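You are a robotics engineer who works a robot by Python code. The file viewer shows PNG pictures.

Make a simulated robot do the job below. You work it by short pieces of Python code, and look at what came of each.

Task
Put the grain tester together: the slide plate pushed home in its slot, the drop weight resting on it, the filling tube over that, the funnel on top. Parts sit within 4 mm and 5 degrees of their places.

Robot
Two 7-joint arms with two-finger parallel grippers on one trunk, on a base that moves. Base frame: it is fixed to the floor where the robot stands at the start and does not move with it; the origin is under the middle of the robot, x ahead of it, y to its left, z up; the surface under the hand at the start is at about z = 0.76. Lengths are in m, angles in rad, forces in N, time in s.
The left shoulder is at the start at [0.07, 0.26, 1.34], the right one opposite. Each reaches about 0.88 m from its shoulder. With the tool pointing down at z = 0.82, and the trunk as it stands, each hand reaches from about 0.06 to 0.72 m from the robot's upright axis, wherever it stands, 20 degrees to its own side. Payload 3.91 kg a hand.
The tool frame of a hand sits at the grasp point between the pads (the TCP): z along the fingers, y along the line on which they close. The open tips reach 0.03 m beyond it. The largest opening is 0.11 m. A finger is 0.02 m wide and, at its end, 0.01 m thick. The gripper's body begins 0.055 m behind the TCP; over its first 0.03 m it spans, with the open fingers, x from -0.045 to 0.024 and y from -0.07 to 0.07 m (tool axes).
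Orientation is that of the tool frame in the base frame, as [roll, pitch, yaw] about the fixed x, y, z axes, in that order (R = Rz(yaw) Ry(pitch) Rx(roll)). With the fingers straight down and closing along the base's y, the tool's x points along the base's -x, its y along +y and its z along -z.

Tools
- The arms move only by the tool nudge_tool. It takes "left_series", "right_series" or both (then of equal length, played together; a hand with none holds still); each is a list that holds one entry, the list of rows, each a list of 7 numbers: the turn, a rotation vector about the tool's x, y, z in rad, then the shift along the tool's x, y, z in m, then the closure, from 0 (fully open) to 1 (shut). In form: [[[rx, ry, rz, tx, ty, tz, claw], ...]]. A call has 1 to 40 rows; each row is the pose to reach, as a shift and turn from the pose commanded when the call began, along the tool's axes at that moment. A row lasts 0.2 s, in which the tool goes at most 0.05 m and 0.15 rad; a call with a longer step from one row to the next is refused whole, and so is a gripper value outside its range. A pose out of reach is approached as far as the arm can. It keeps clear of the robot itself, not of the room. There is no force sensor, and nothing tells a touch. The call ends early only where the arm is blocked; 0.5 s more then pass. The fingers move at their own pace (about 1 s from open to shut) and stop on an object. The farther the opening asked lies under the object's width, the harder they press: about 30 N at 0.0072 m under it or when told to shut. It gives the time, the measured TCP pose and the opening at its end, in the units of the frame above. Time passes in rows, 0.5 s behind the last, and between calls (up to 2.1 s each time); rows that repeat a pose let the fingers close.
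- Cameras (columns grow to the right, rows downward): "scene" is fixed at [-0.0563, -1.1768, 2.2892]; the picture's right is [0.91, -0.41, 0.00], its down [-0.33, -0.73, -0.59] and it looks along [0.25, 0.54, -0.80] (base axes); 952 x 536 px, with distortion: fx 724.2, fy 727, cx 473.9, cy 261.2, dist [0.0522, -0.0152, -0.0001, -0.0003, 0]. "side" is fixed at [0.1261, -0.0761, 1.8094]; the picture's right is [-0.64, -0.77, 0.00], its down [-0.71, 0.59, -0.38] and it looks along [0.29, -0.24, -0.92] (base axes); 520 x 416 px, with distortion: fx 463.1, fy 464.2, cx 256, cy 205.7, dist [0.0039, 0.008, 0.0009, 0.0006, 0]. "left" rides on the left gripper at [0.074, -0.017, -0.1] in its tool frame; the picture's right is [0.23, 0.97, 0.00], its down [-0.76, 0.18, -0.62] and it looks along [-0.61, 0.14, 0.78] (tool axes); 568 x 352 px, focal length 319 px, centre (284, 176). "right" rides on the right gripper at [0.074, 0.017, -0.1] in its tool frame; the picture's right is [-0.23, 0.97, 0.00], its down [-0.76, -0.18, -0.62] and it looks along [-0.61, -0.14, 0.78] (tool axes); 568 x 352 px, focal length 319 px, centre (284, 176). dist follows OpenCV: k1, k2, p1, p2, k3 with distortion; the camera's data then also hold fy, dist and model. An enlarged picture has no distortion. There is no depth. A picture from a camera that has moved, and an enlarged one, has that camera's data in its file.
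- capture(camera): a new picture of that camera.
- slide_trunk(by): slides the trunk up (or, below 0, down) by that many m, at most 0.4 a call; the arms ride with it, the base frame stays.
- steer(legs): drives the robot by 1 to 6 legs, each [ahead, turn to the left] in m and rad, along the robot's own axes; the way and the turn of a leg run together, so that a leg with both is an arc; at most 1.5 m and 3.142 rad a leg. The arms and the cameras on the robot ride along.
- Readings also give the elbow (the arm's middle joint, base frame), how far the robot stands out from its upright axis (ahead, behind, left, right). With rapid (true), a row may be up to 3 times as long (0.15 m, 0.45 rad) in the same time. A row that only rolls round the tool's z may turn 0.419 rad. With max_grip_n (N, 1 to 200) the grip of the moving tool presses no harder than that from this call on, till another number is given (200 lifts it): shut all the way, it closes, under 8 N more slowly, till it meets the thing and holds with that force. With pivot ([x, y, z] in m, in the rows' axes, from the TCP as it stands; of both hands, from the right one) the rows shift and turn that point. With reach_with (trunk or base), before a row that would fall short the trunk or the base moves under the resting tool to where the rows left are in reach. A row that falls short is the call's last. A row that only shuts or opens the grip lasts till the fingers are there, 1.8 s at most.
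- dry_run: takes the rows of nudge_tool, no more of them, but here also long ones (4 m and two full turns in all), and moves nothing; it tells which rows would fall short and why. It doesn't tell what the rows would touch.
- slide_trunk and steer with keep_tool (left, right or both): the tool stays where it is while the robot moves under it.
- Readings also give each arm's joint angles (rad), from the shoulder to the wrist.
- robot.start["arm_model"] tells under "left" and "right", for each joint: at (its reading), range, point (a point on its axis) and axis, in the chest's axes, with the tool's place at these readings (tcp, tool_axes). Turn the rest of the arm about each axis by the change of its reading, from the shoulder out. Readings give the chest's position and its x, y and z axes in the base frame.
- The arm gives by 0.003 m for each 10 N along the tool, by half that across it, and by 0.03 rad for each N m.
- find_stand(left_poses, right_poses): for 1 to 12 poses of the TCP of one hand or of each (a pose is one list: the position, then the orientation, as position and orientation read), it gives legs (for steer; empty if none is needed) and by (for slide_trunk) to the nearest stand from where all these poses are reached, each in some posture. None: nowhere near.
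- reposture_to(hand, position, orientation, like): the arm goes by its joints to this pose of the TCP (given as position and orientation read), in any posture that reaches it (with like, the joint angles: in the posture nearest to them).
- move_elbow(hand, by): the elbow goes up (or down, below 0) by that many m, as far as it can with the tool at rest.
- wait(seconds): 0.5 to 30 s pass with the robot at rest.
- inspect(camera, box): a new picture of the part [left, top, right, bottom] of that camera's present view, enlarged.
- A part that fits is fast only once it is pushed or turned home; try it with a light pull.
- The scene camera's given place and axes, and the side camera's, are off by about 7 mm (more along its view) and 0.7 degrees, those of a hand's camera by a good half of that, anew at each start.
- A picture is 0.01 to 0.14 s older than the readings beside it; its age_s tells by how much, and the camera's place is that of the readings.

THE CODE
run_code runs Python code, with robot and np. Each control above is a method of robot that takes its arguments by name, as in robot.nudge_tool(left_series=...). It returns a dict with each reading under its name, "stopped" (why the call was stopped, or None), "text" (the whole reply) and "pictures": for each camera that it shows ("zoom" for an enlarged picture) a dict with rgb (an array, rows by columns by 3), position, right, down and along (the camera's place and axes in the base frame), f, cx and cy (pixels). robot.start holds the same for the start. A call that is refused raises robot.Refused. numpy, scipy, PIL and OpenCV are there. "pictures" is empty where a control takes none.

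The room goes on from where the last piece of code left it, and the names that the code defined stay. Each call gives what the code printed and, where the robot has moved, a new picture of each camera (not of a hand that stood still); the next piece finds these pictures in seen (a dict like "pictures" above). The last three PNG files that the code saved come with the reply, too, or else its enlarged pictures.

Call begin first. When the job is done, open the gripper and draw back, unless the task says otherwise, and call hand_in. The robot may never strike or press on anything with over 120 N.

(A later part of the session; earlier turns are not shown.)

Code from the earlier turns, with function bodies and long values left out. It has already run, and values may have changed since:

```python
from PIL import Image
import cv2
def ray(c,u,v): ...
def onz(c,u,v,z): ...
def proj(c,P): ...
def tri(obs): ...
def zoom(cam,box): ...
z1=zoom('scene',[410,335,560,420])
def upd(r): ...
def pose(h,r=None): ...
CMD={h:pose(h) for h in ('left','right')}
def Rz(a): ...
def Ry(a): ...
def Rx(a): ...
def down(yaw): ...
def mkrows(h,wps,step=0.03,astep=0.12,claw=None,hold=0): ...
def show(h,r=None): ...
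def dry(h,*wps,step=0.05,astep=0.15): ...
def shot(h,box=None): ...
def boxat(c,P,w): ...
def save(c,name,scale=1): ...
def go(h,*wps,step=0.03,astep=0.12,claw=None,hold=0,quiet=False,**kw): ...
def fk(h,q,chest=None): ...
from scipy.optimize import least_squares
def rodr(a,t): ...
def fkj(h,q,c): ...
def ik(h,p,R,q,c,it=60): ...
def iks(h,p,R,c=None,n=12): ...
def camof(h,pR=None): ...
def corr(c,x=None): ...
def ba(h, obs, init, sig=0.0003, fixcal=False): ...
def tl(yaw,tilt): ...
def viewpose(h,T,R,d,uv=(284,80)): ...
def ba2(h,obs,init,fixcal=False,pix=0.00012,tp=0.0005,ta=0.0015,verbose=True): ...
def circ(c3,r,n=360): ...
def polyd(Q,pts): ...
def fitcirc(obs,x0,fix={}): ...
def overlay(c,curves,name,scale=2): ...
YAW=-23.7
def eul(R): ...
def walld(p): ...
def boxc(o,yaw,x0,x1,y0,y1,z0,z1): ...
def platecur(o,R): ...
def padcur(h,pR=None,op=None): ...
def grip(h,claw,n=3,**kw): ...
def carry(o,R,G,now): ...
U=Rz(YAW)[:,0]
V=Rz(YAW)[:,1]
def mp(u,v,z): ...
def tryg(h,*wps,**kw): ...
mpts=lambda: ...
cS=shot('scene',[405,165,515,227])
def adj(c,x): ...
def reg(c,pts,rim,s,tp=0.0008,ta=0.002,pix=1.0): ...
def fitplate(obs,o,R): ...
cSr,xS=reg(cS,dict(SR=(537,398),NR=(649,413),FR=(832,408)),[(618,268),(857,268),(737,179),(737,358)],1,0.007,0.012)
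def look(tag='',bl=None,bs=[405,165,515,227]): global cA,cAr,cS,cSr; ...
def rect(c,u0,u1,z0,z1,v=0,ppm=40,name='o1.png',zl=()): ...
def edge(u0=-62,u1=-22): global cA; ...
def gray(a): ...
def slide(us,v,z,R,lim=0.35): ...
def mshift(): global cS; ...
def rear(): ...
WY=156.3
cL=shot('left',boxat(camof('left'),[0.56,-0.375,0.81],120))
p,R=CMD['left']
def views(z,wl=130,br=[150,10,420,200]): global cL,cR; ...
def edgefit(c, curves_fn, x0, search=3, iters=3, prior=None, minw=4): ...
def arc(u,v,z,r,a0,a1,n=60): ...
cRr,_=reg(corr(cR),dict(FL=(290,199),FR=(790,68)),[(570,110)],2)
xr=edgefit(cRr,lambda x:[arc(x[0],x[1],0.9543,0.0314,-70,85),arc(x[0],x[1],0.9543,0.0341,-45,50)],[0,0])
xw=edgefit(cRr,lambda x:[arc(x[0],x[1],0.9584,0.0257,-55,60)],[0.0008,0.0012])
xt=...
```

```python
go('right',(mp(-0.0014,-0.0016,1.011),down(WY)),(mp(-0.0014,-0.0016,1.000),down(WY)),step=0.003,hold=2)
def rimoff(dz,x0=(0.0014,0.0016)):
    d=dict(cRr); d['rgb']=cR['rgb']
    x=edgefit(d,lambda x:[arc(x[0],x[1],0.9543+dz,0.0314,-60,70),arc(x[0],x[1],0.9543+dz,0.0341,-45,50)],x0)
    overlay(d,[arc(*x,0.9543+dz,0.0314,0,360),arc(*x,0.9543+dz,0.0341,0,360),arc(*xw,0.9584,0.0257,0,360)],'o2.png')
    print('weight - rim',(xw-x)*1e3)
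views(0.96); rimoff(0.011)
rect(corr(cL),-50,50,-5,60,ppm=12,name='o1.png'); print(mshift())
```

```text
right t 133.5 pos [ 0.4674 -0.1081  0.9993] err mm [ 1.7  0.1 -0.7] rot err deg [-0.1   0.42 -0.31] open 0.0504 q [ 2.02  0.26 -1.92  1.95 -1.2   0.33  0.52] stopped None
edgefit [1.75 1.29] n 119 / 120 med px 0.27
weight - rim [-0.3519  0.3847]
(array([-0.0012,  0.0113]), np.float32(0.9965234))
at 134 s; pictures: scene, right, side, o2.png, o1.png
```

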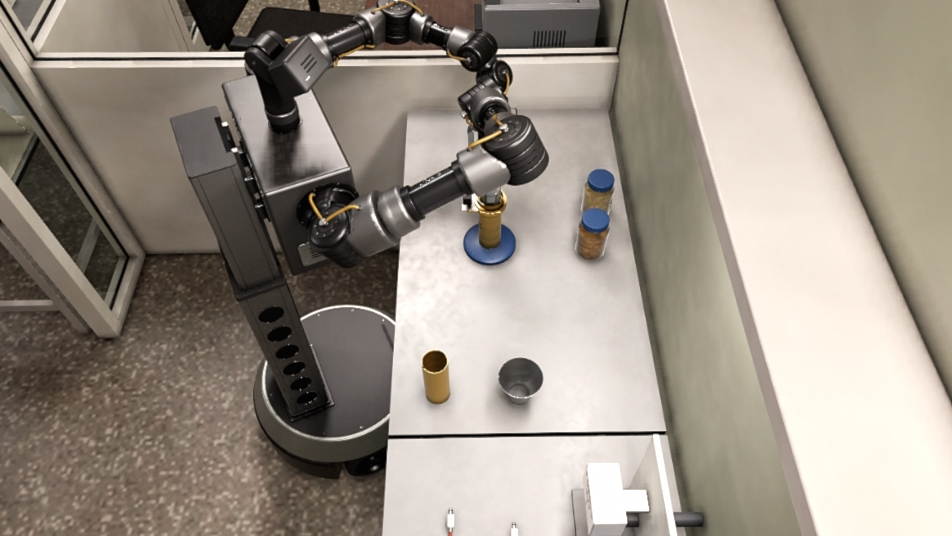

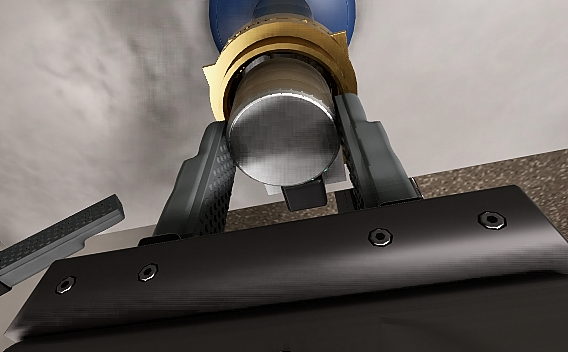

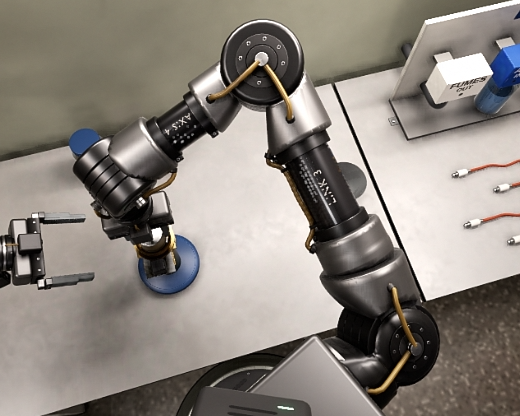

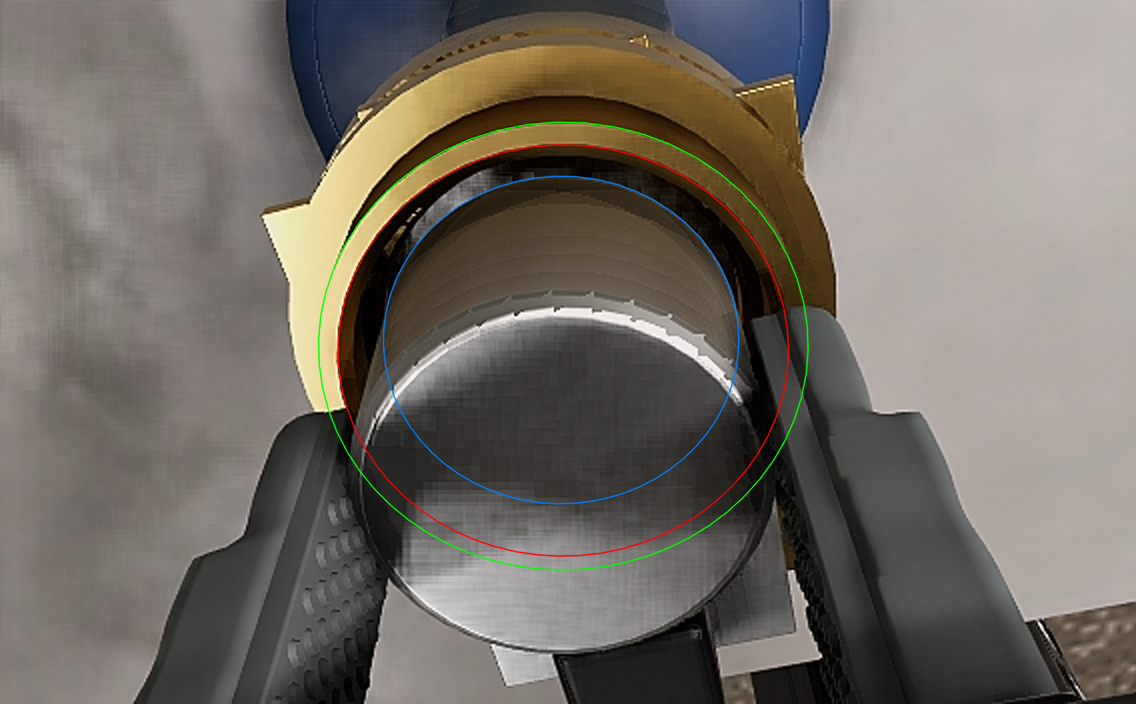

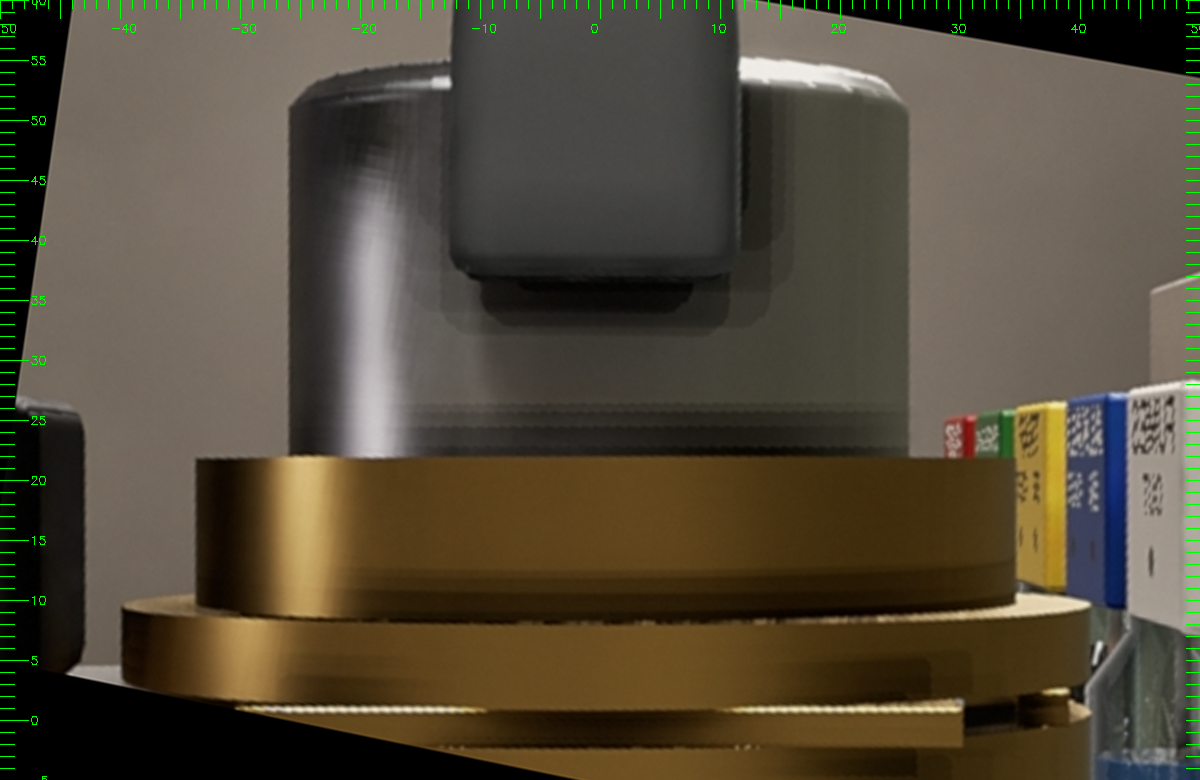

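```python
cE2=corr(cL)
def side(c=None,**k):
    global cL
    cL=shot('left',boxat(camof('left'),mp(0,0,0.96),130)); return rect(corr(cL),-50,50,-5,60,ppm=12,**k)
def wtop(im):
    g=gray(im)[40:330,305:312].mean(1); d=np.abs(np.diff(g)); g2=gray(im)[430:490,210:270].mean(1); d2=np.abs(np.diff(g2))
    return ((430+d2.argmax())-(40+d.argmax()))/12
print(wtop(side(name=None)))
for z in (0.998,0.996,0.994,0.992,0.991,0.990):
    go('right',(mp(-0.001,-0.0019,z),down(WY)),step=0.001,hold=1,quiet=True)
    s,q=mshift(); im=side(name=None)
    print(z,'err',np.round(Rz(-YAW)@(pose('right')[0]-CMD['right'][0])*1e3,1),'top over rim',round(wtop(im),2),'measure',np.round(s,2))
    if np.linalg.norm(s)>0.25: break
Image.fromarray(im).save('o1.png')
```

```text
31.0
0.998 err [ 0.6  2.3 -1.3] top over rim 27.58 measure [-0.    0.01]
0.996 err [ 2.9  0.4 -1.8] top over rim 24.75 measure [-0.    0.01]
0.994 err [ 1.6  0.7 -1.3] top over rim 22.75 measure [-0.    0.01]
0.992 err [ 2.5  1.4 -2.1] top over rim 20.75 measure [0.   0.01]
0.991 err [ 2.5  1.4 -1. ] top over rim 20.83 measure [0.   0.01]
0.99 err [ 0.1  1.6 -1.3] top over rim 20.42 measure [0.   0.01]
at 139 s; pictures: scene, right, side, o1.png
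```

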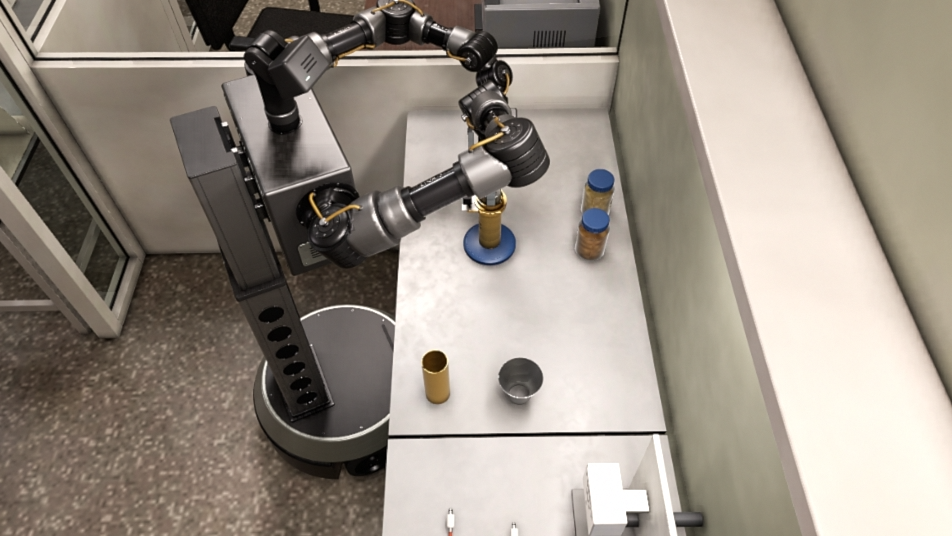

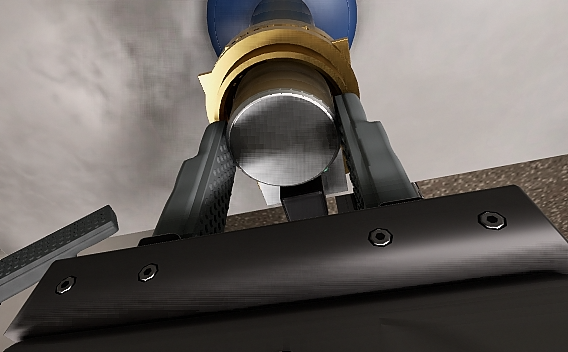

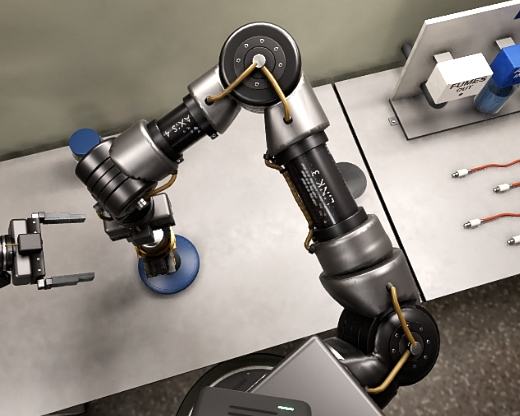

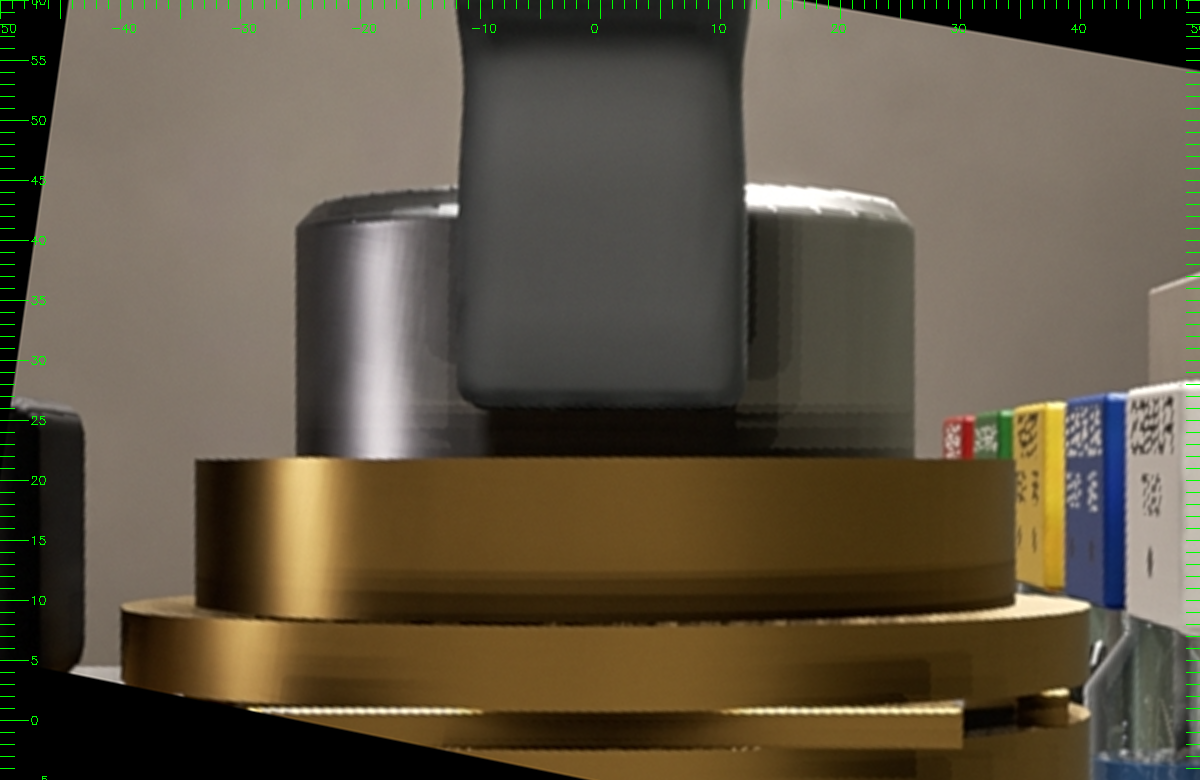

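```python
ims=[]
go('right',(mp(-0.001,-0.0019,0.9892),down(WY)),step=0.001,hold=1); ims.append(side(name=None)[150:520])
grip('right',0.40,3); ims.append(side(name=None)[150:520])
go('right',(mp(-0.001,-0.0019,1.04),down(WY)),step=0.01,hold=1); ims.append(side(name=None)[150:520])
Image.fromarray(np.vstack(ims)).save('o1.png'); print(mshift(),rear())
cR=shot('right',[150,0,420,170]); save(cR,'o2.png',2)
```

```text
right t 139.2 pos [ 0.4666 -0.1071  0.9887] err mm [ 0.7  1.5 -0.5] rot err deg [-0.1   0.42 -0.31] open 0.0504 q [ 2.    0.26 -1.93  1.95 -1.19  0.3   0.52] stopped None
right t 140.4 pos [ 0.4673 -0.1085  0.9887] err mm [ 1.4  0.1 -0.5] rot err deg [-0.1   0.42 -0.31] open 0.0662 q [ 2.    0.26 -1.93  1.95 -1.19  0.3   0.52] stopped None
right t 142.1 pos [ 0.4669 -0.108   1.0393] err mm [ 1.   0.6 -0.7] rot err deg [-0.1   0.42 -0.31] open 0.0662 q [ 2.11  0.27 -1.9   1.94 -1.22  0.43  0.51] stopped None
(array([-0.    ,  0.0123]), np.float32(0.9973695)) 489.8855271041393
at 142 s; pictures: scene, right, side, o1.png, o2.png
```

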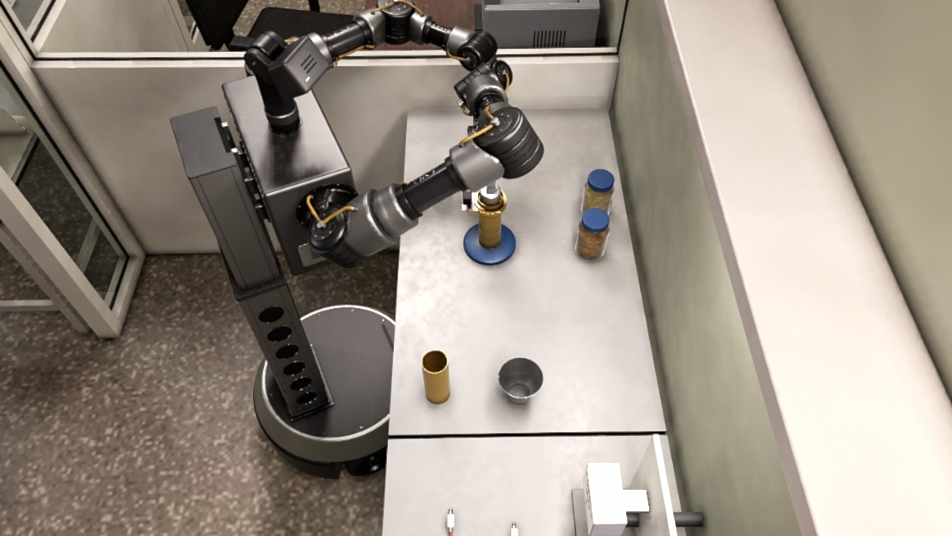

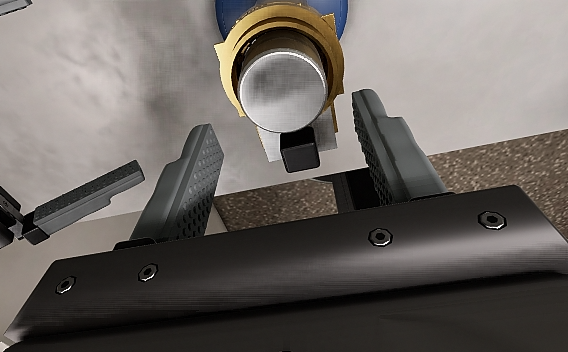

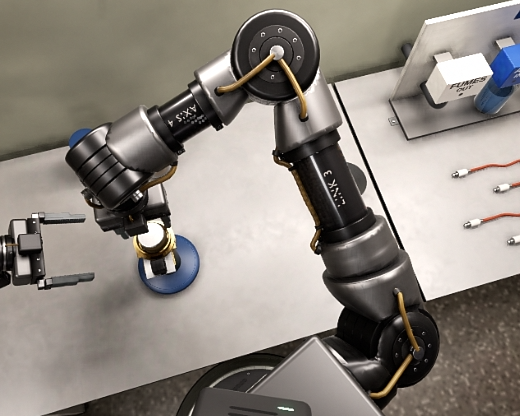

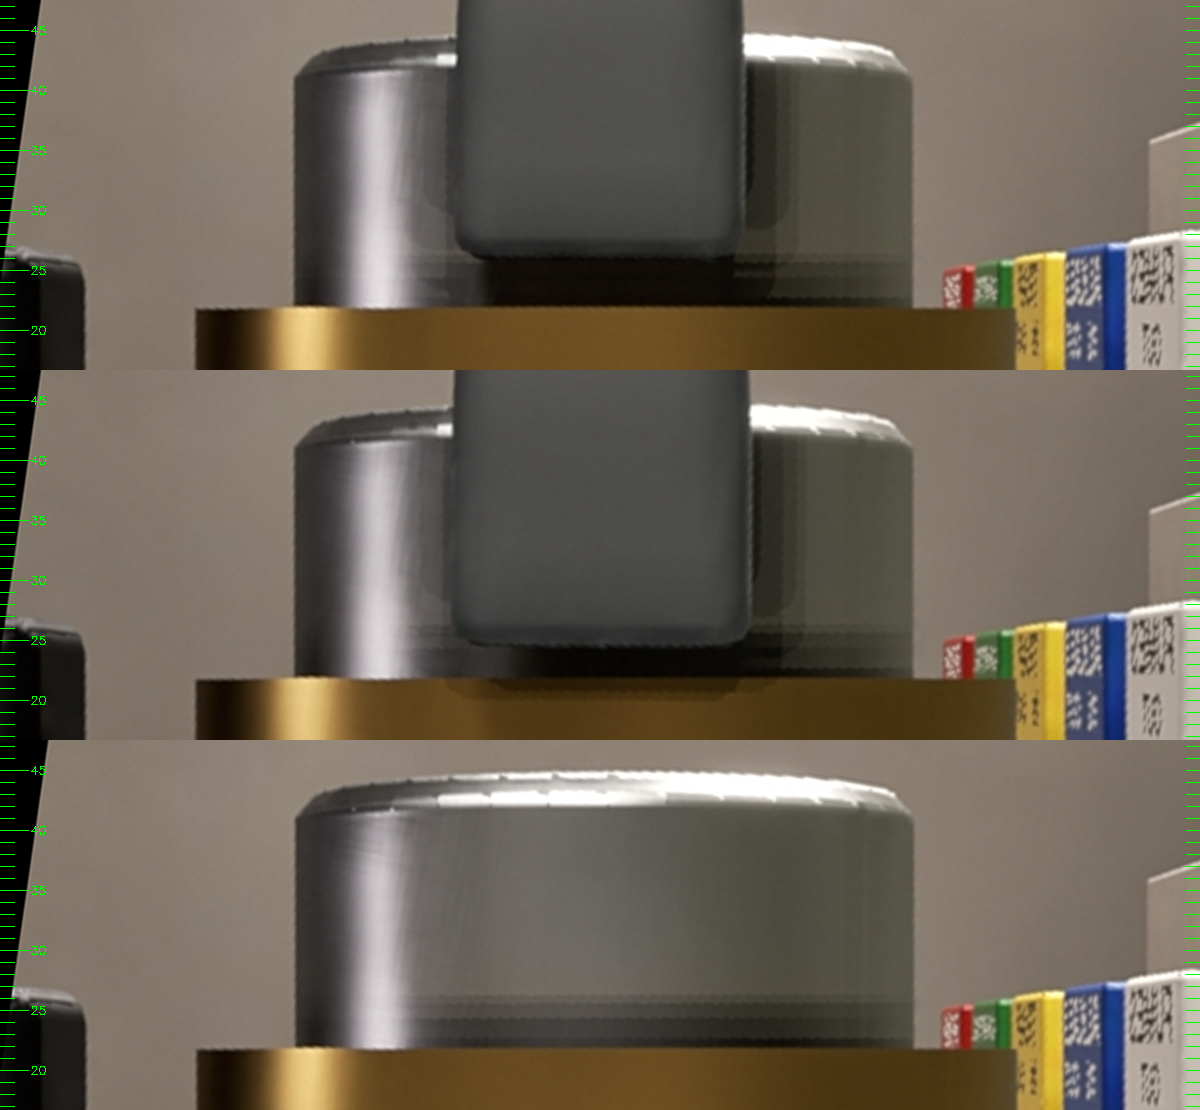

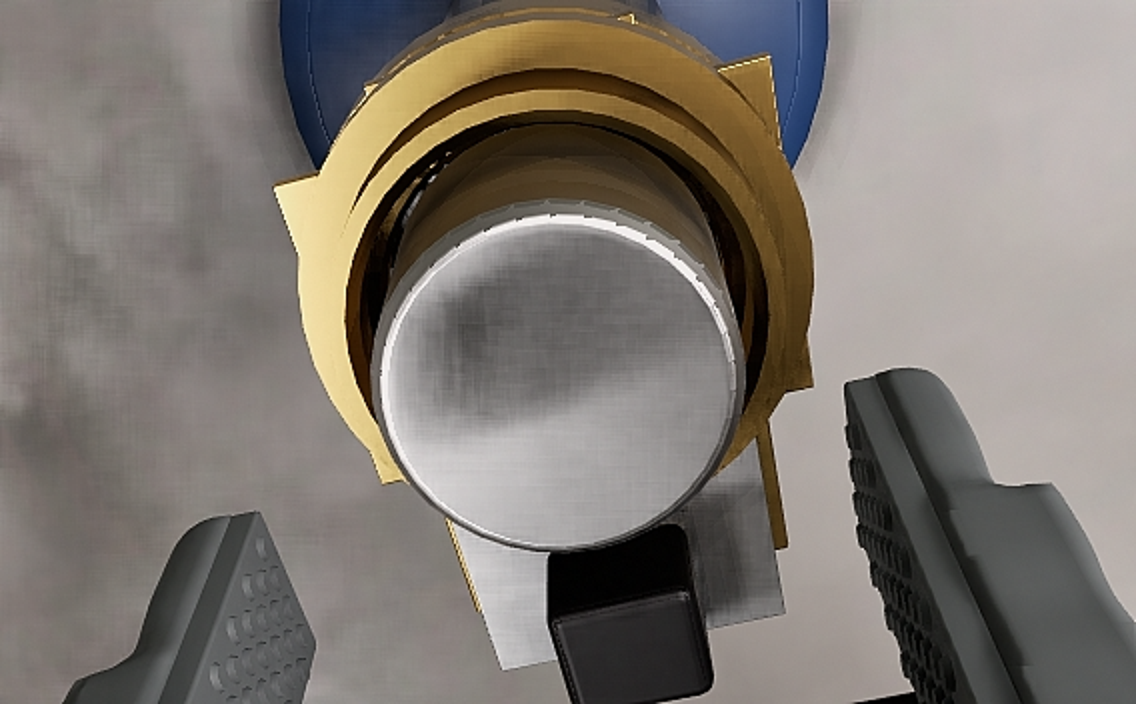

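```python
go('right',(mp(0,-0.002,1.07),down(WY)),claw=0.0)
tryg('right',([0.42,-0.33,1.04],down(WY)))
p,R=CMD['left']
go('left',(p+V*0.02+np.array([0,0,0.03]),R))
r=upd(robot.slide_trunk(by=0.21,keep_tool='both')); show('right'); show('left'); print(r['text'])
for z in (1.02,0.98,0.94,0.88):
    print(z); dry('right',([0.30,-0.48,1.03],down(WY)),([0.185,-0.45,max(z,0.98)],down(WY)),([0.185,-0.45,z],down(WY)))
```

```text
right t 142.8 pos [ 0.4678 -0.1081  1.0685] err mm [ 1.   1.  -1.5] rot err deg [-0.05  0.4  -0.31] open 0.1101 q [ 2.16  0.27 -1.88  1.91 -1.25  0.5   0.48] stopped None
right t 145.1 pos [ 0.4234 -0.3278  1.0379] err mm [ 3.4  2.2 -2.1] rot err deg [-0.1   0.42 -0.19] open 0.1101 q [ 2.3   0.83 -2.13  2.22 -1.3   0.38  0.15] stopped None
left t 145.8 pos [0.5516 0.0375 0.9966] err mm [ 3.2 -1.9  0.6] rot err deg [ 0.05 -0.2   0.1 ] open 0.1101 q [ 1.55  0.45 -1.65  1.39 -0.77  0.84  0.86] stopped None
right t 149.4 pos [ 0.4225 -0.3284  1.0395] err mm [ 2.5  1.6 -0.5] rot err deg [-0.1   0.42 -0.25] open 0.1101 q [ 1.79  0.78 -2.28  2.1  -1.02 -0.12  0.07] stopped None
left t 149.4 pos [0.5517 0.0374 0.9956] err mm [ 3.3 -2.  -0.4] rot err deg [ 0.16  0.04 -0.13] open 0.1101 q [ 1.27  0.27 -1.88  0.98 -0.59  0.93  0.58] stopped None
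time_s: 149.4
left_position: [0.5517, 0.0374, 0.9956]
left_orientation: [-3.138, 1.045, 1.158]
left_opening: 0.1101
left_joint angles: [1.271, 0.274, -1.885, 0.983, -0.592, 0.93, 0.579]
left_elbow: [0.424, 0.3315, 1.2734]
right_position: [0.4225, -0.3284, 1.0395]
right_orientation: [3.137, 0.006, -0.418]
right_opening: 0.1101
right_joint angles: [1.791, 0.785, -2.276, 2.098, -1.021, -0.12, 0.068]
right_elbow: [0.353, -0.5103, 1.4308]
trunk travel left (down, up): [-0.9, 0.04]
robot x, y, heading: [-0.0023, 0.0002, -0.0]
stands out: [0.682, 0.284, 0.414, 0.591]
chest position: [0.0002, -0.0004, 1.3889]
chest axes: [[1.0, 0.0, -0.0002], [0.0, 1.0, 0.0002], [0.0002, -0.0002, 1.0]]
1.02
right hand would fall short: row 7 (row 7: joint 4 at its end (1 is at the shoulder); short by 0.008 m and 0.0 rad; another posture of the arm reaches the last pose; with reach_with the robot looks for a place from which the rows are in reach)
0.98
every row is in reach
0.94
every row is in reach
0.88
every row is in reach
at 149 s; pictures: scene, right, left, side
```

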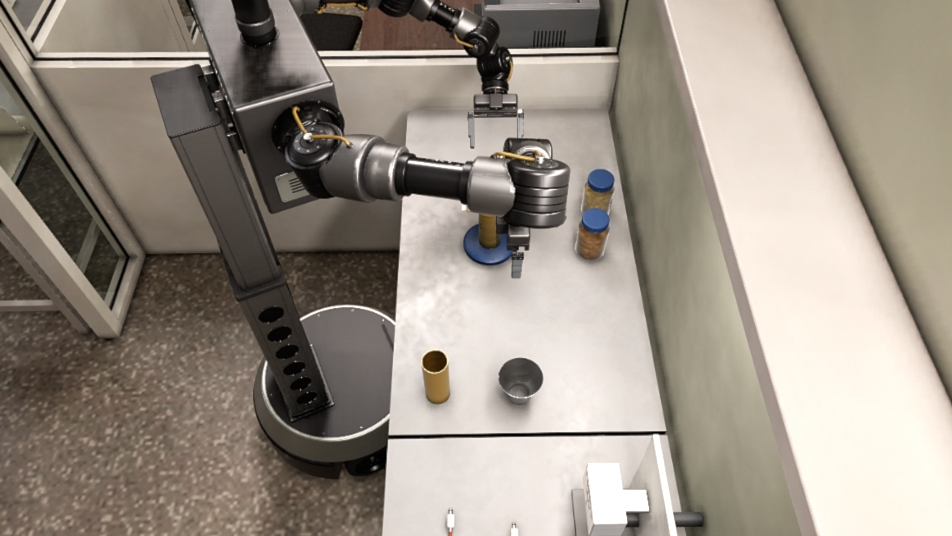

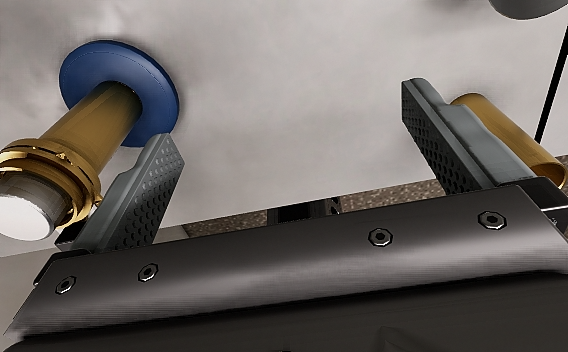

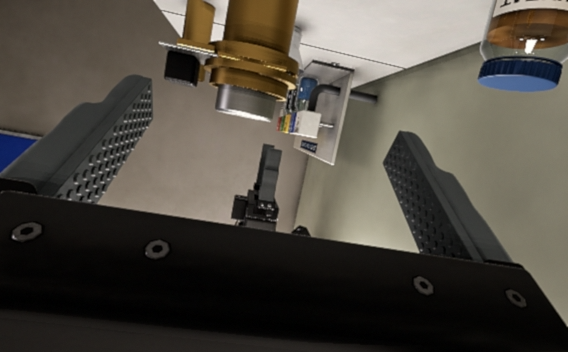

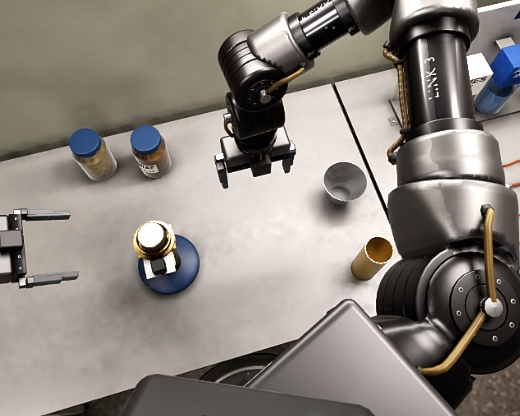

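```python
F0=np.array([0.347,-0.53,0.82]); T0=np.array([0.18,-0.448,0.89])
tryg('right',([0.375,-0.54,0.97],down(WY)),hold=2)
FV=[shot('right',boxat(camof('right'),F0,280))]; save(FV[0],'f0.png',2)
tryg('right',([0.26,-0.48,1.0],down(WY)),hold=2)
TVs=[shot('right',boxat(camof('right'),T0-[0,0,0.04],260))]; save(TVs[0],'t0.png',2)
tryg('right',([0.185,-0.45,0.975],down(WY)),hold=2)
TVs.append(shot('right',boxat(camof('right'),T0-[0,0,0.03],260))); save(TVs[1],'t1.png',2)
```

```text
right t 151.7 pos [ 0.3782 -0.5392  0.969 ] err mm [ 3.2  0.8 -1. ] rot err deg [-0.08  0.47 -0.31] open 0.1101 q [ 1.55  1.28 -2.14  1.76 -1.   -0.11 -0.7 ] stopped None
right t 153.6 pos [ 0.2638 -0.4791  1.002 ] err mm [3.8 0.9 2. ] rot err deg [-0.08  0.47 -0.31] open 0.1101 q [ 1.55  1.5  -2.11  2.27 -1.13 -0.34 -0.46] stopped None
right t 154.6 pos [ 0.185  -0.4498  0.9759] err mm [0.  0.2 0.9] rot err deg [-0.08  0.47 -0.19] open 0.1101 q [ 1.37  1.55 -2.2   2.42 -0.95 -0.59 -0.48] stopped None
at 155 s; pictures: scene, right, side, f0.png, t0.png, t1.png
```

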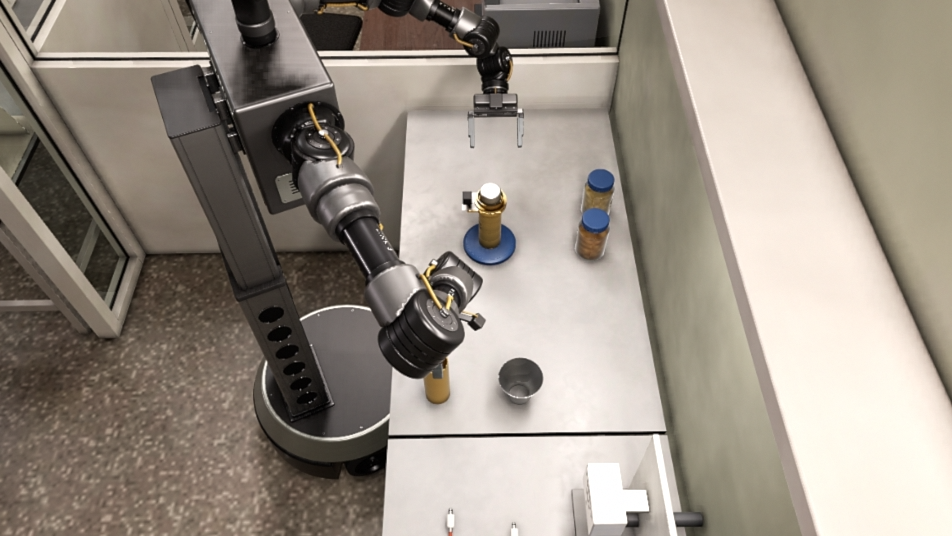

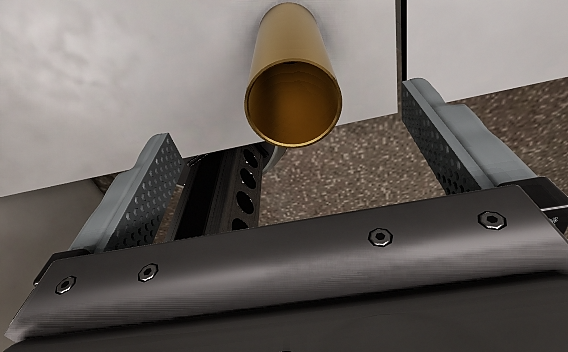

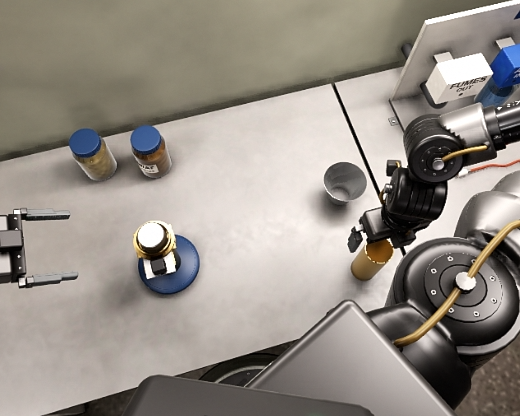

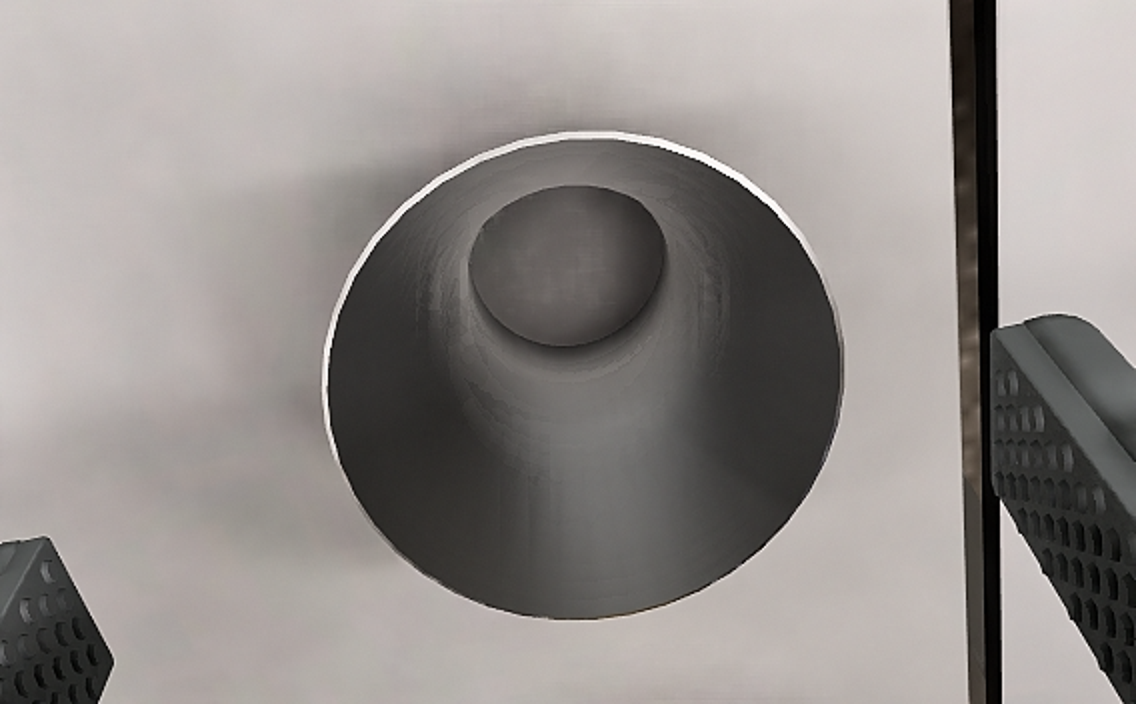

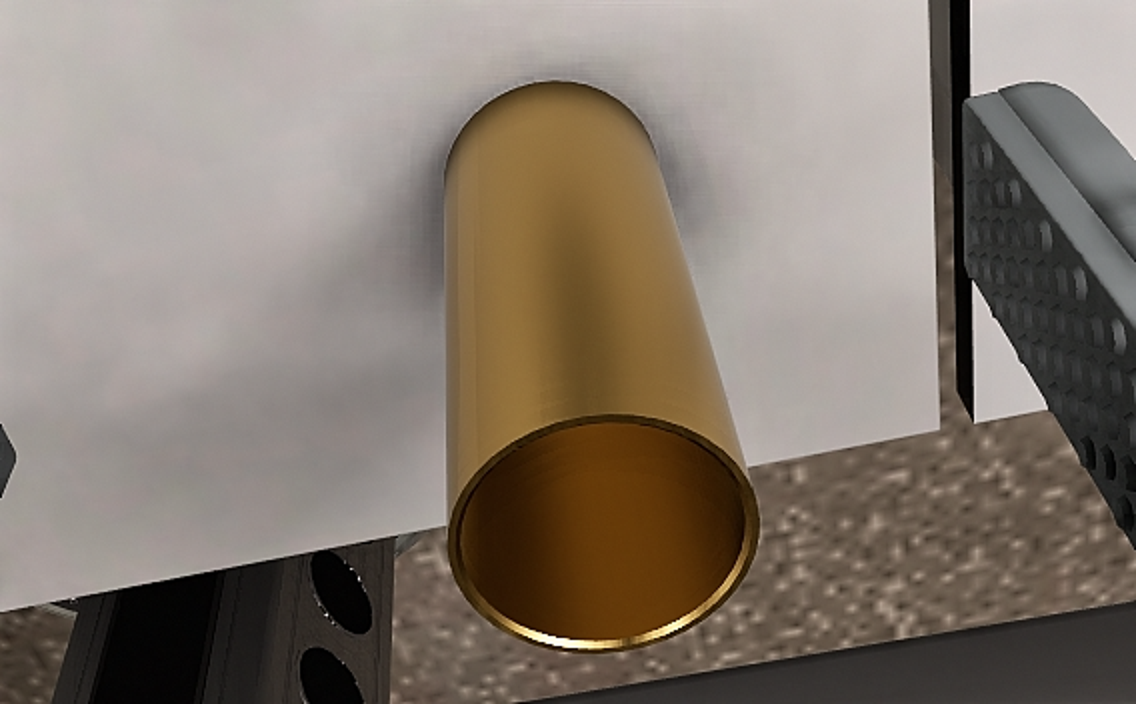

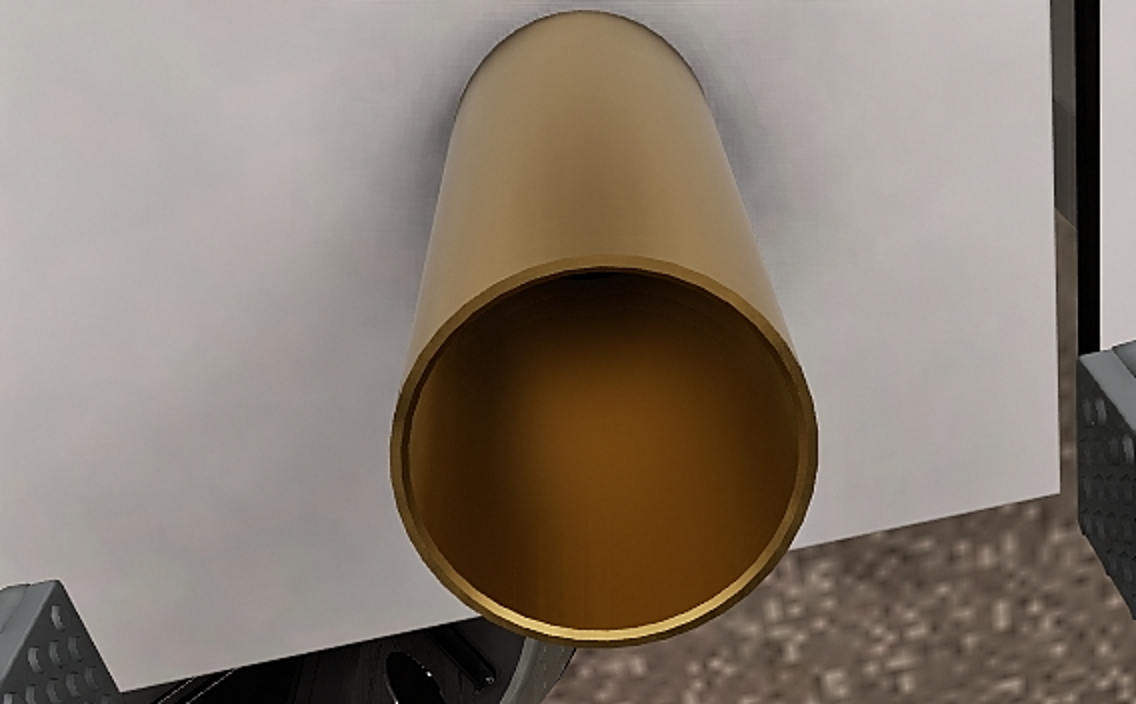

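```python
c0,c1=corr(TVs[0]),corr(TVs[1])
tc=fitcirc([(c0,[(447,540),(760,520),(610,413),(600,653)],2),(c1,[(390,455),(818,445),(605,254),(605,647)],2)],[0.18,-0.448,0.895,0.028])
tb=fitcirc([(c0,[(555,81),(480,114),(630,113)],2),(c1,[(585,11),(500,43),(670,47)],2)],[0.18,-0.448,0.76,0.028],fix={2:0.76,3:tc[3]})
ti=fitcirc([(c1,[(409,455),(799,445),(605,631)],2)],tc,fix={0:tc[0],1:tc[1],2:tc[2]-0.0015})
cLt=shot('left',boxat(camof('left'),[0.27,-0.49,0.86],150))
cSt=adj(dict(z1),xS)
fc=fitcirc([(corr(FV[0]),[(321,385),(845,365),(590,130),(578,620)],2),(cSt,[(560,265),(845,268),(700,141),(708,400)],1)],[0.347,-0.53,0.84,0.048])
cur=[circ(tc[:3],tc[3]),circ(tb[:3],tb[3]),circ(fc[:3],fc[3]),circ([fc[0],fc[1],0.76],0.026)]
overlay(c1,cur,'o1.png',1.5);overlay(cSt,cur,'o2.png',1.3);overlay(corr(FV[0]),cur,'o3.png',1.5)
```

```text
circle [ 0.1724 -0.4482  0.9042  0.0296] dia mm 59.1 rms mm 0.47
circle [ 0.1737 -0.4487  0.76    0.0296] dia mm 59.1 rms mm 0.92
code11:7: RuntimeWarning: invalid value encountered in divide
  t=np.clip(((p-A)*d).sum(1)/(d*d).sum(1),0,1); e=p-(A+t[:,None]*d); n=np.linalg.norm(e,axis=1); i=n.argmin()
circle [ 0.1724 -0.4482  0.9027  0.0275] dia mm 55.1 rms mm 0.56
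circle [ 0.3428 -0.5317  0.8431  0.0501] dia mm 100.3 rms mm 0.32
at 155 s; pictures: o1.png, o2.png, o3.png
```

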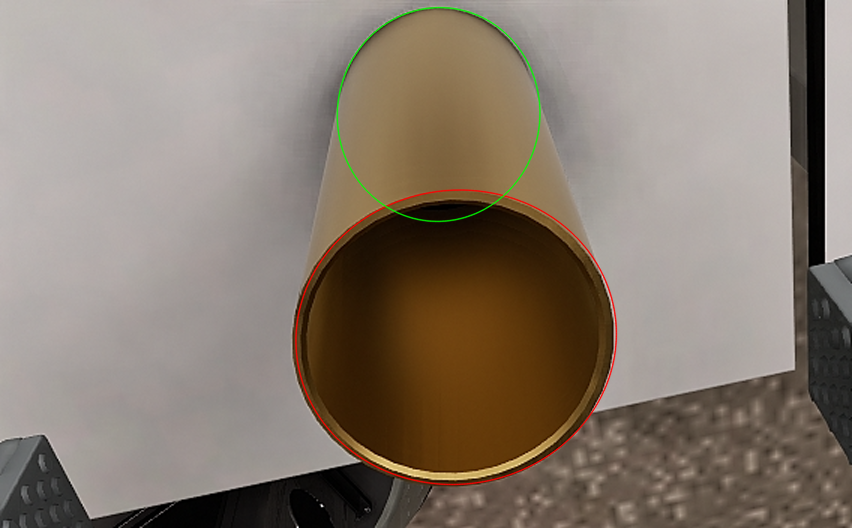

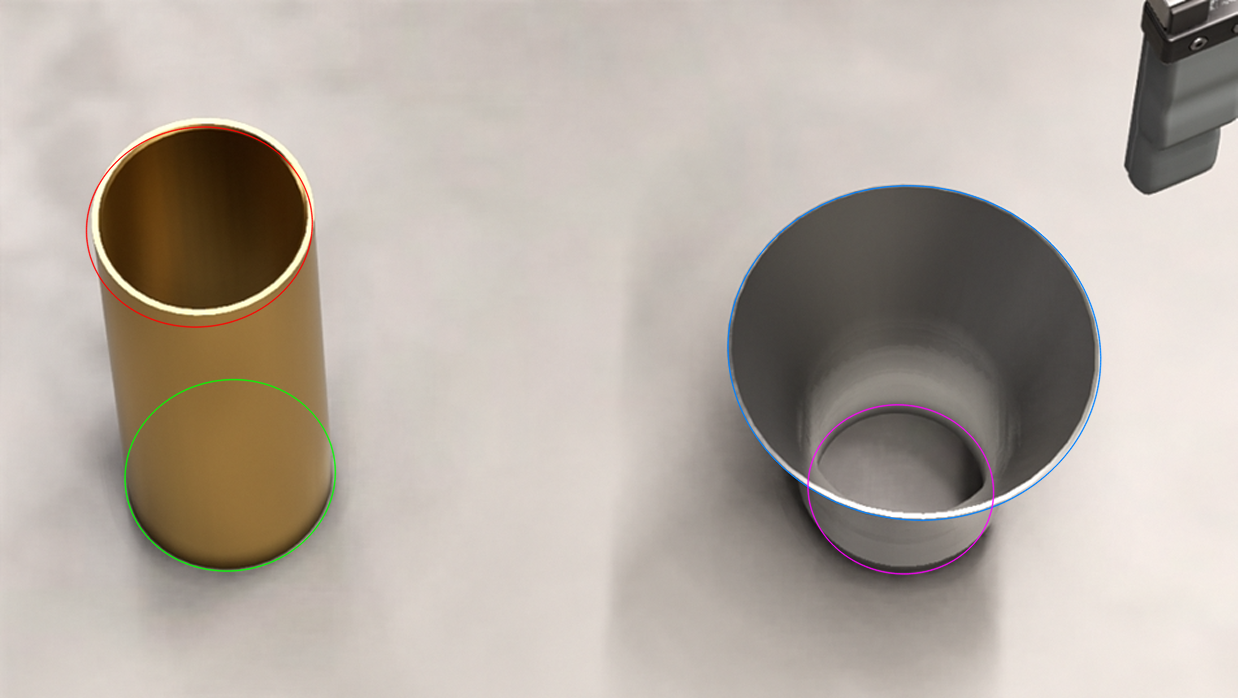

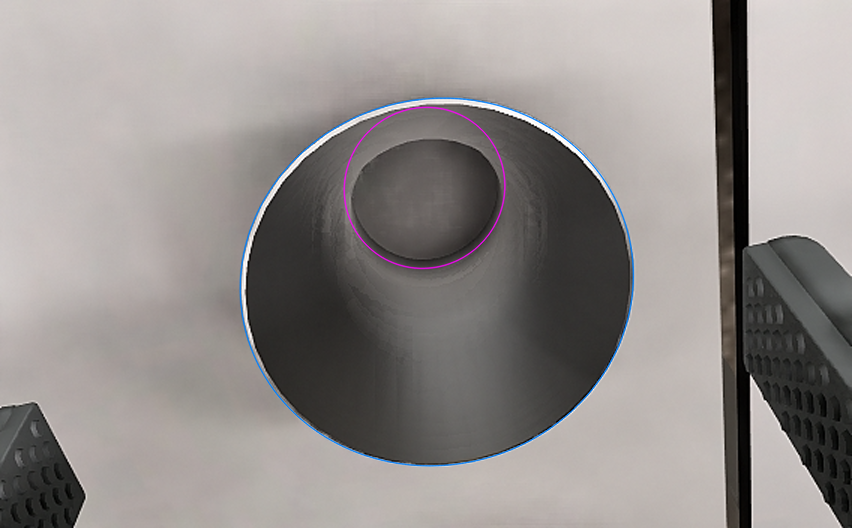

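```python
tc=fitcirc([(c0,[(447,540),(760,520),(610,413),(600,653)],2),(c1,[(390,455),(818,445),(605,254),(605,647)],2),(cSt,[(71,165),(242,165),(157,91),(155,243)],1)],[0.174,-0.448,0.907,0.028])
tryg('right',([0.174,-0.4485,0.95],down(WY)),step=0.01,claw=0.22,hold=2)
c2=corr(shot('right',[150,20,430,200]))
overlay(c2,[circ(tc[:3],tc[3]),circ([tc[0],tc[1],0.76],tc[3])]+padcur('right'),'o1.png')
cLt=corr(shot('left',boxat(camof('left'),[0.174,-0.4485,0.87],110)))
overlay(cLt,[circ(tc[:3],tc[3]),circ([tc[0],tc[1],0.76],tc[3])]+padcur('right'),'o2.png')
```

```text
circle [ 0.1738 -0.4485  0.9069  0.0292] dia mm 58.4 rms mm 0.69
right t 155.9 pos [ 0.1769 -0.4484  0.951 ] err mm [2.9 0.1 1. ] rot err deg [-0.08  0.47 -0.19] open 0.0858 q [ 1.28  1.52 -2.26  2.36 -0.78 -0.64 -0.58] stopped None
at 156 s; pictures: scene, right, side, o1.png, o2.png
```

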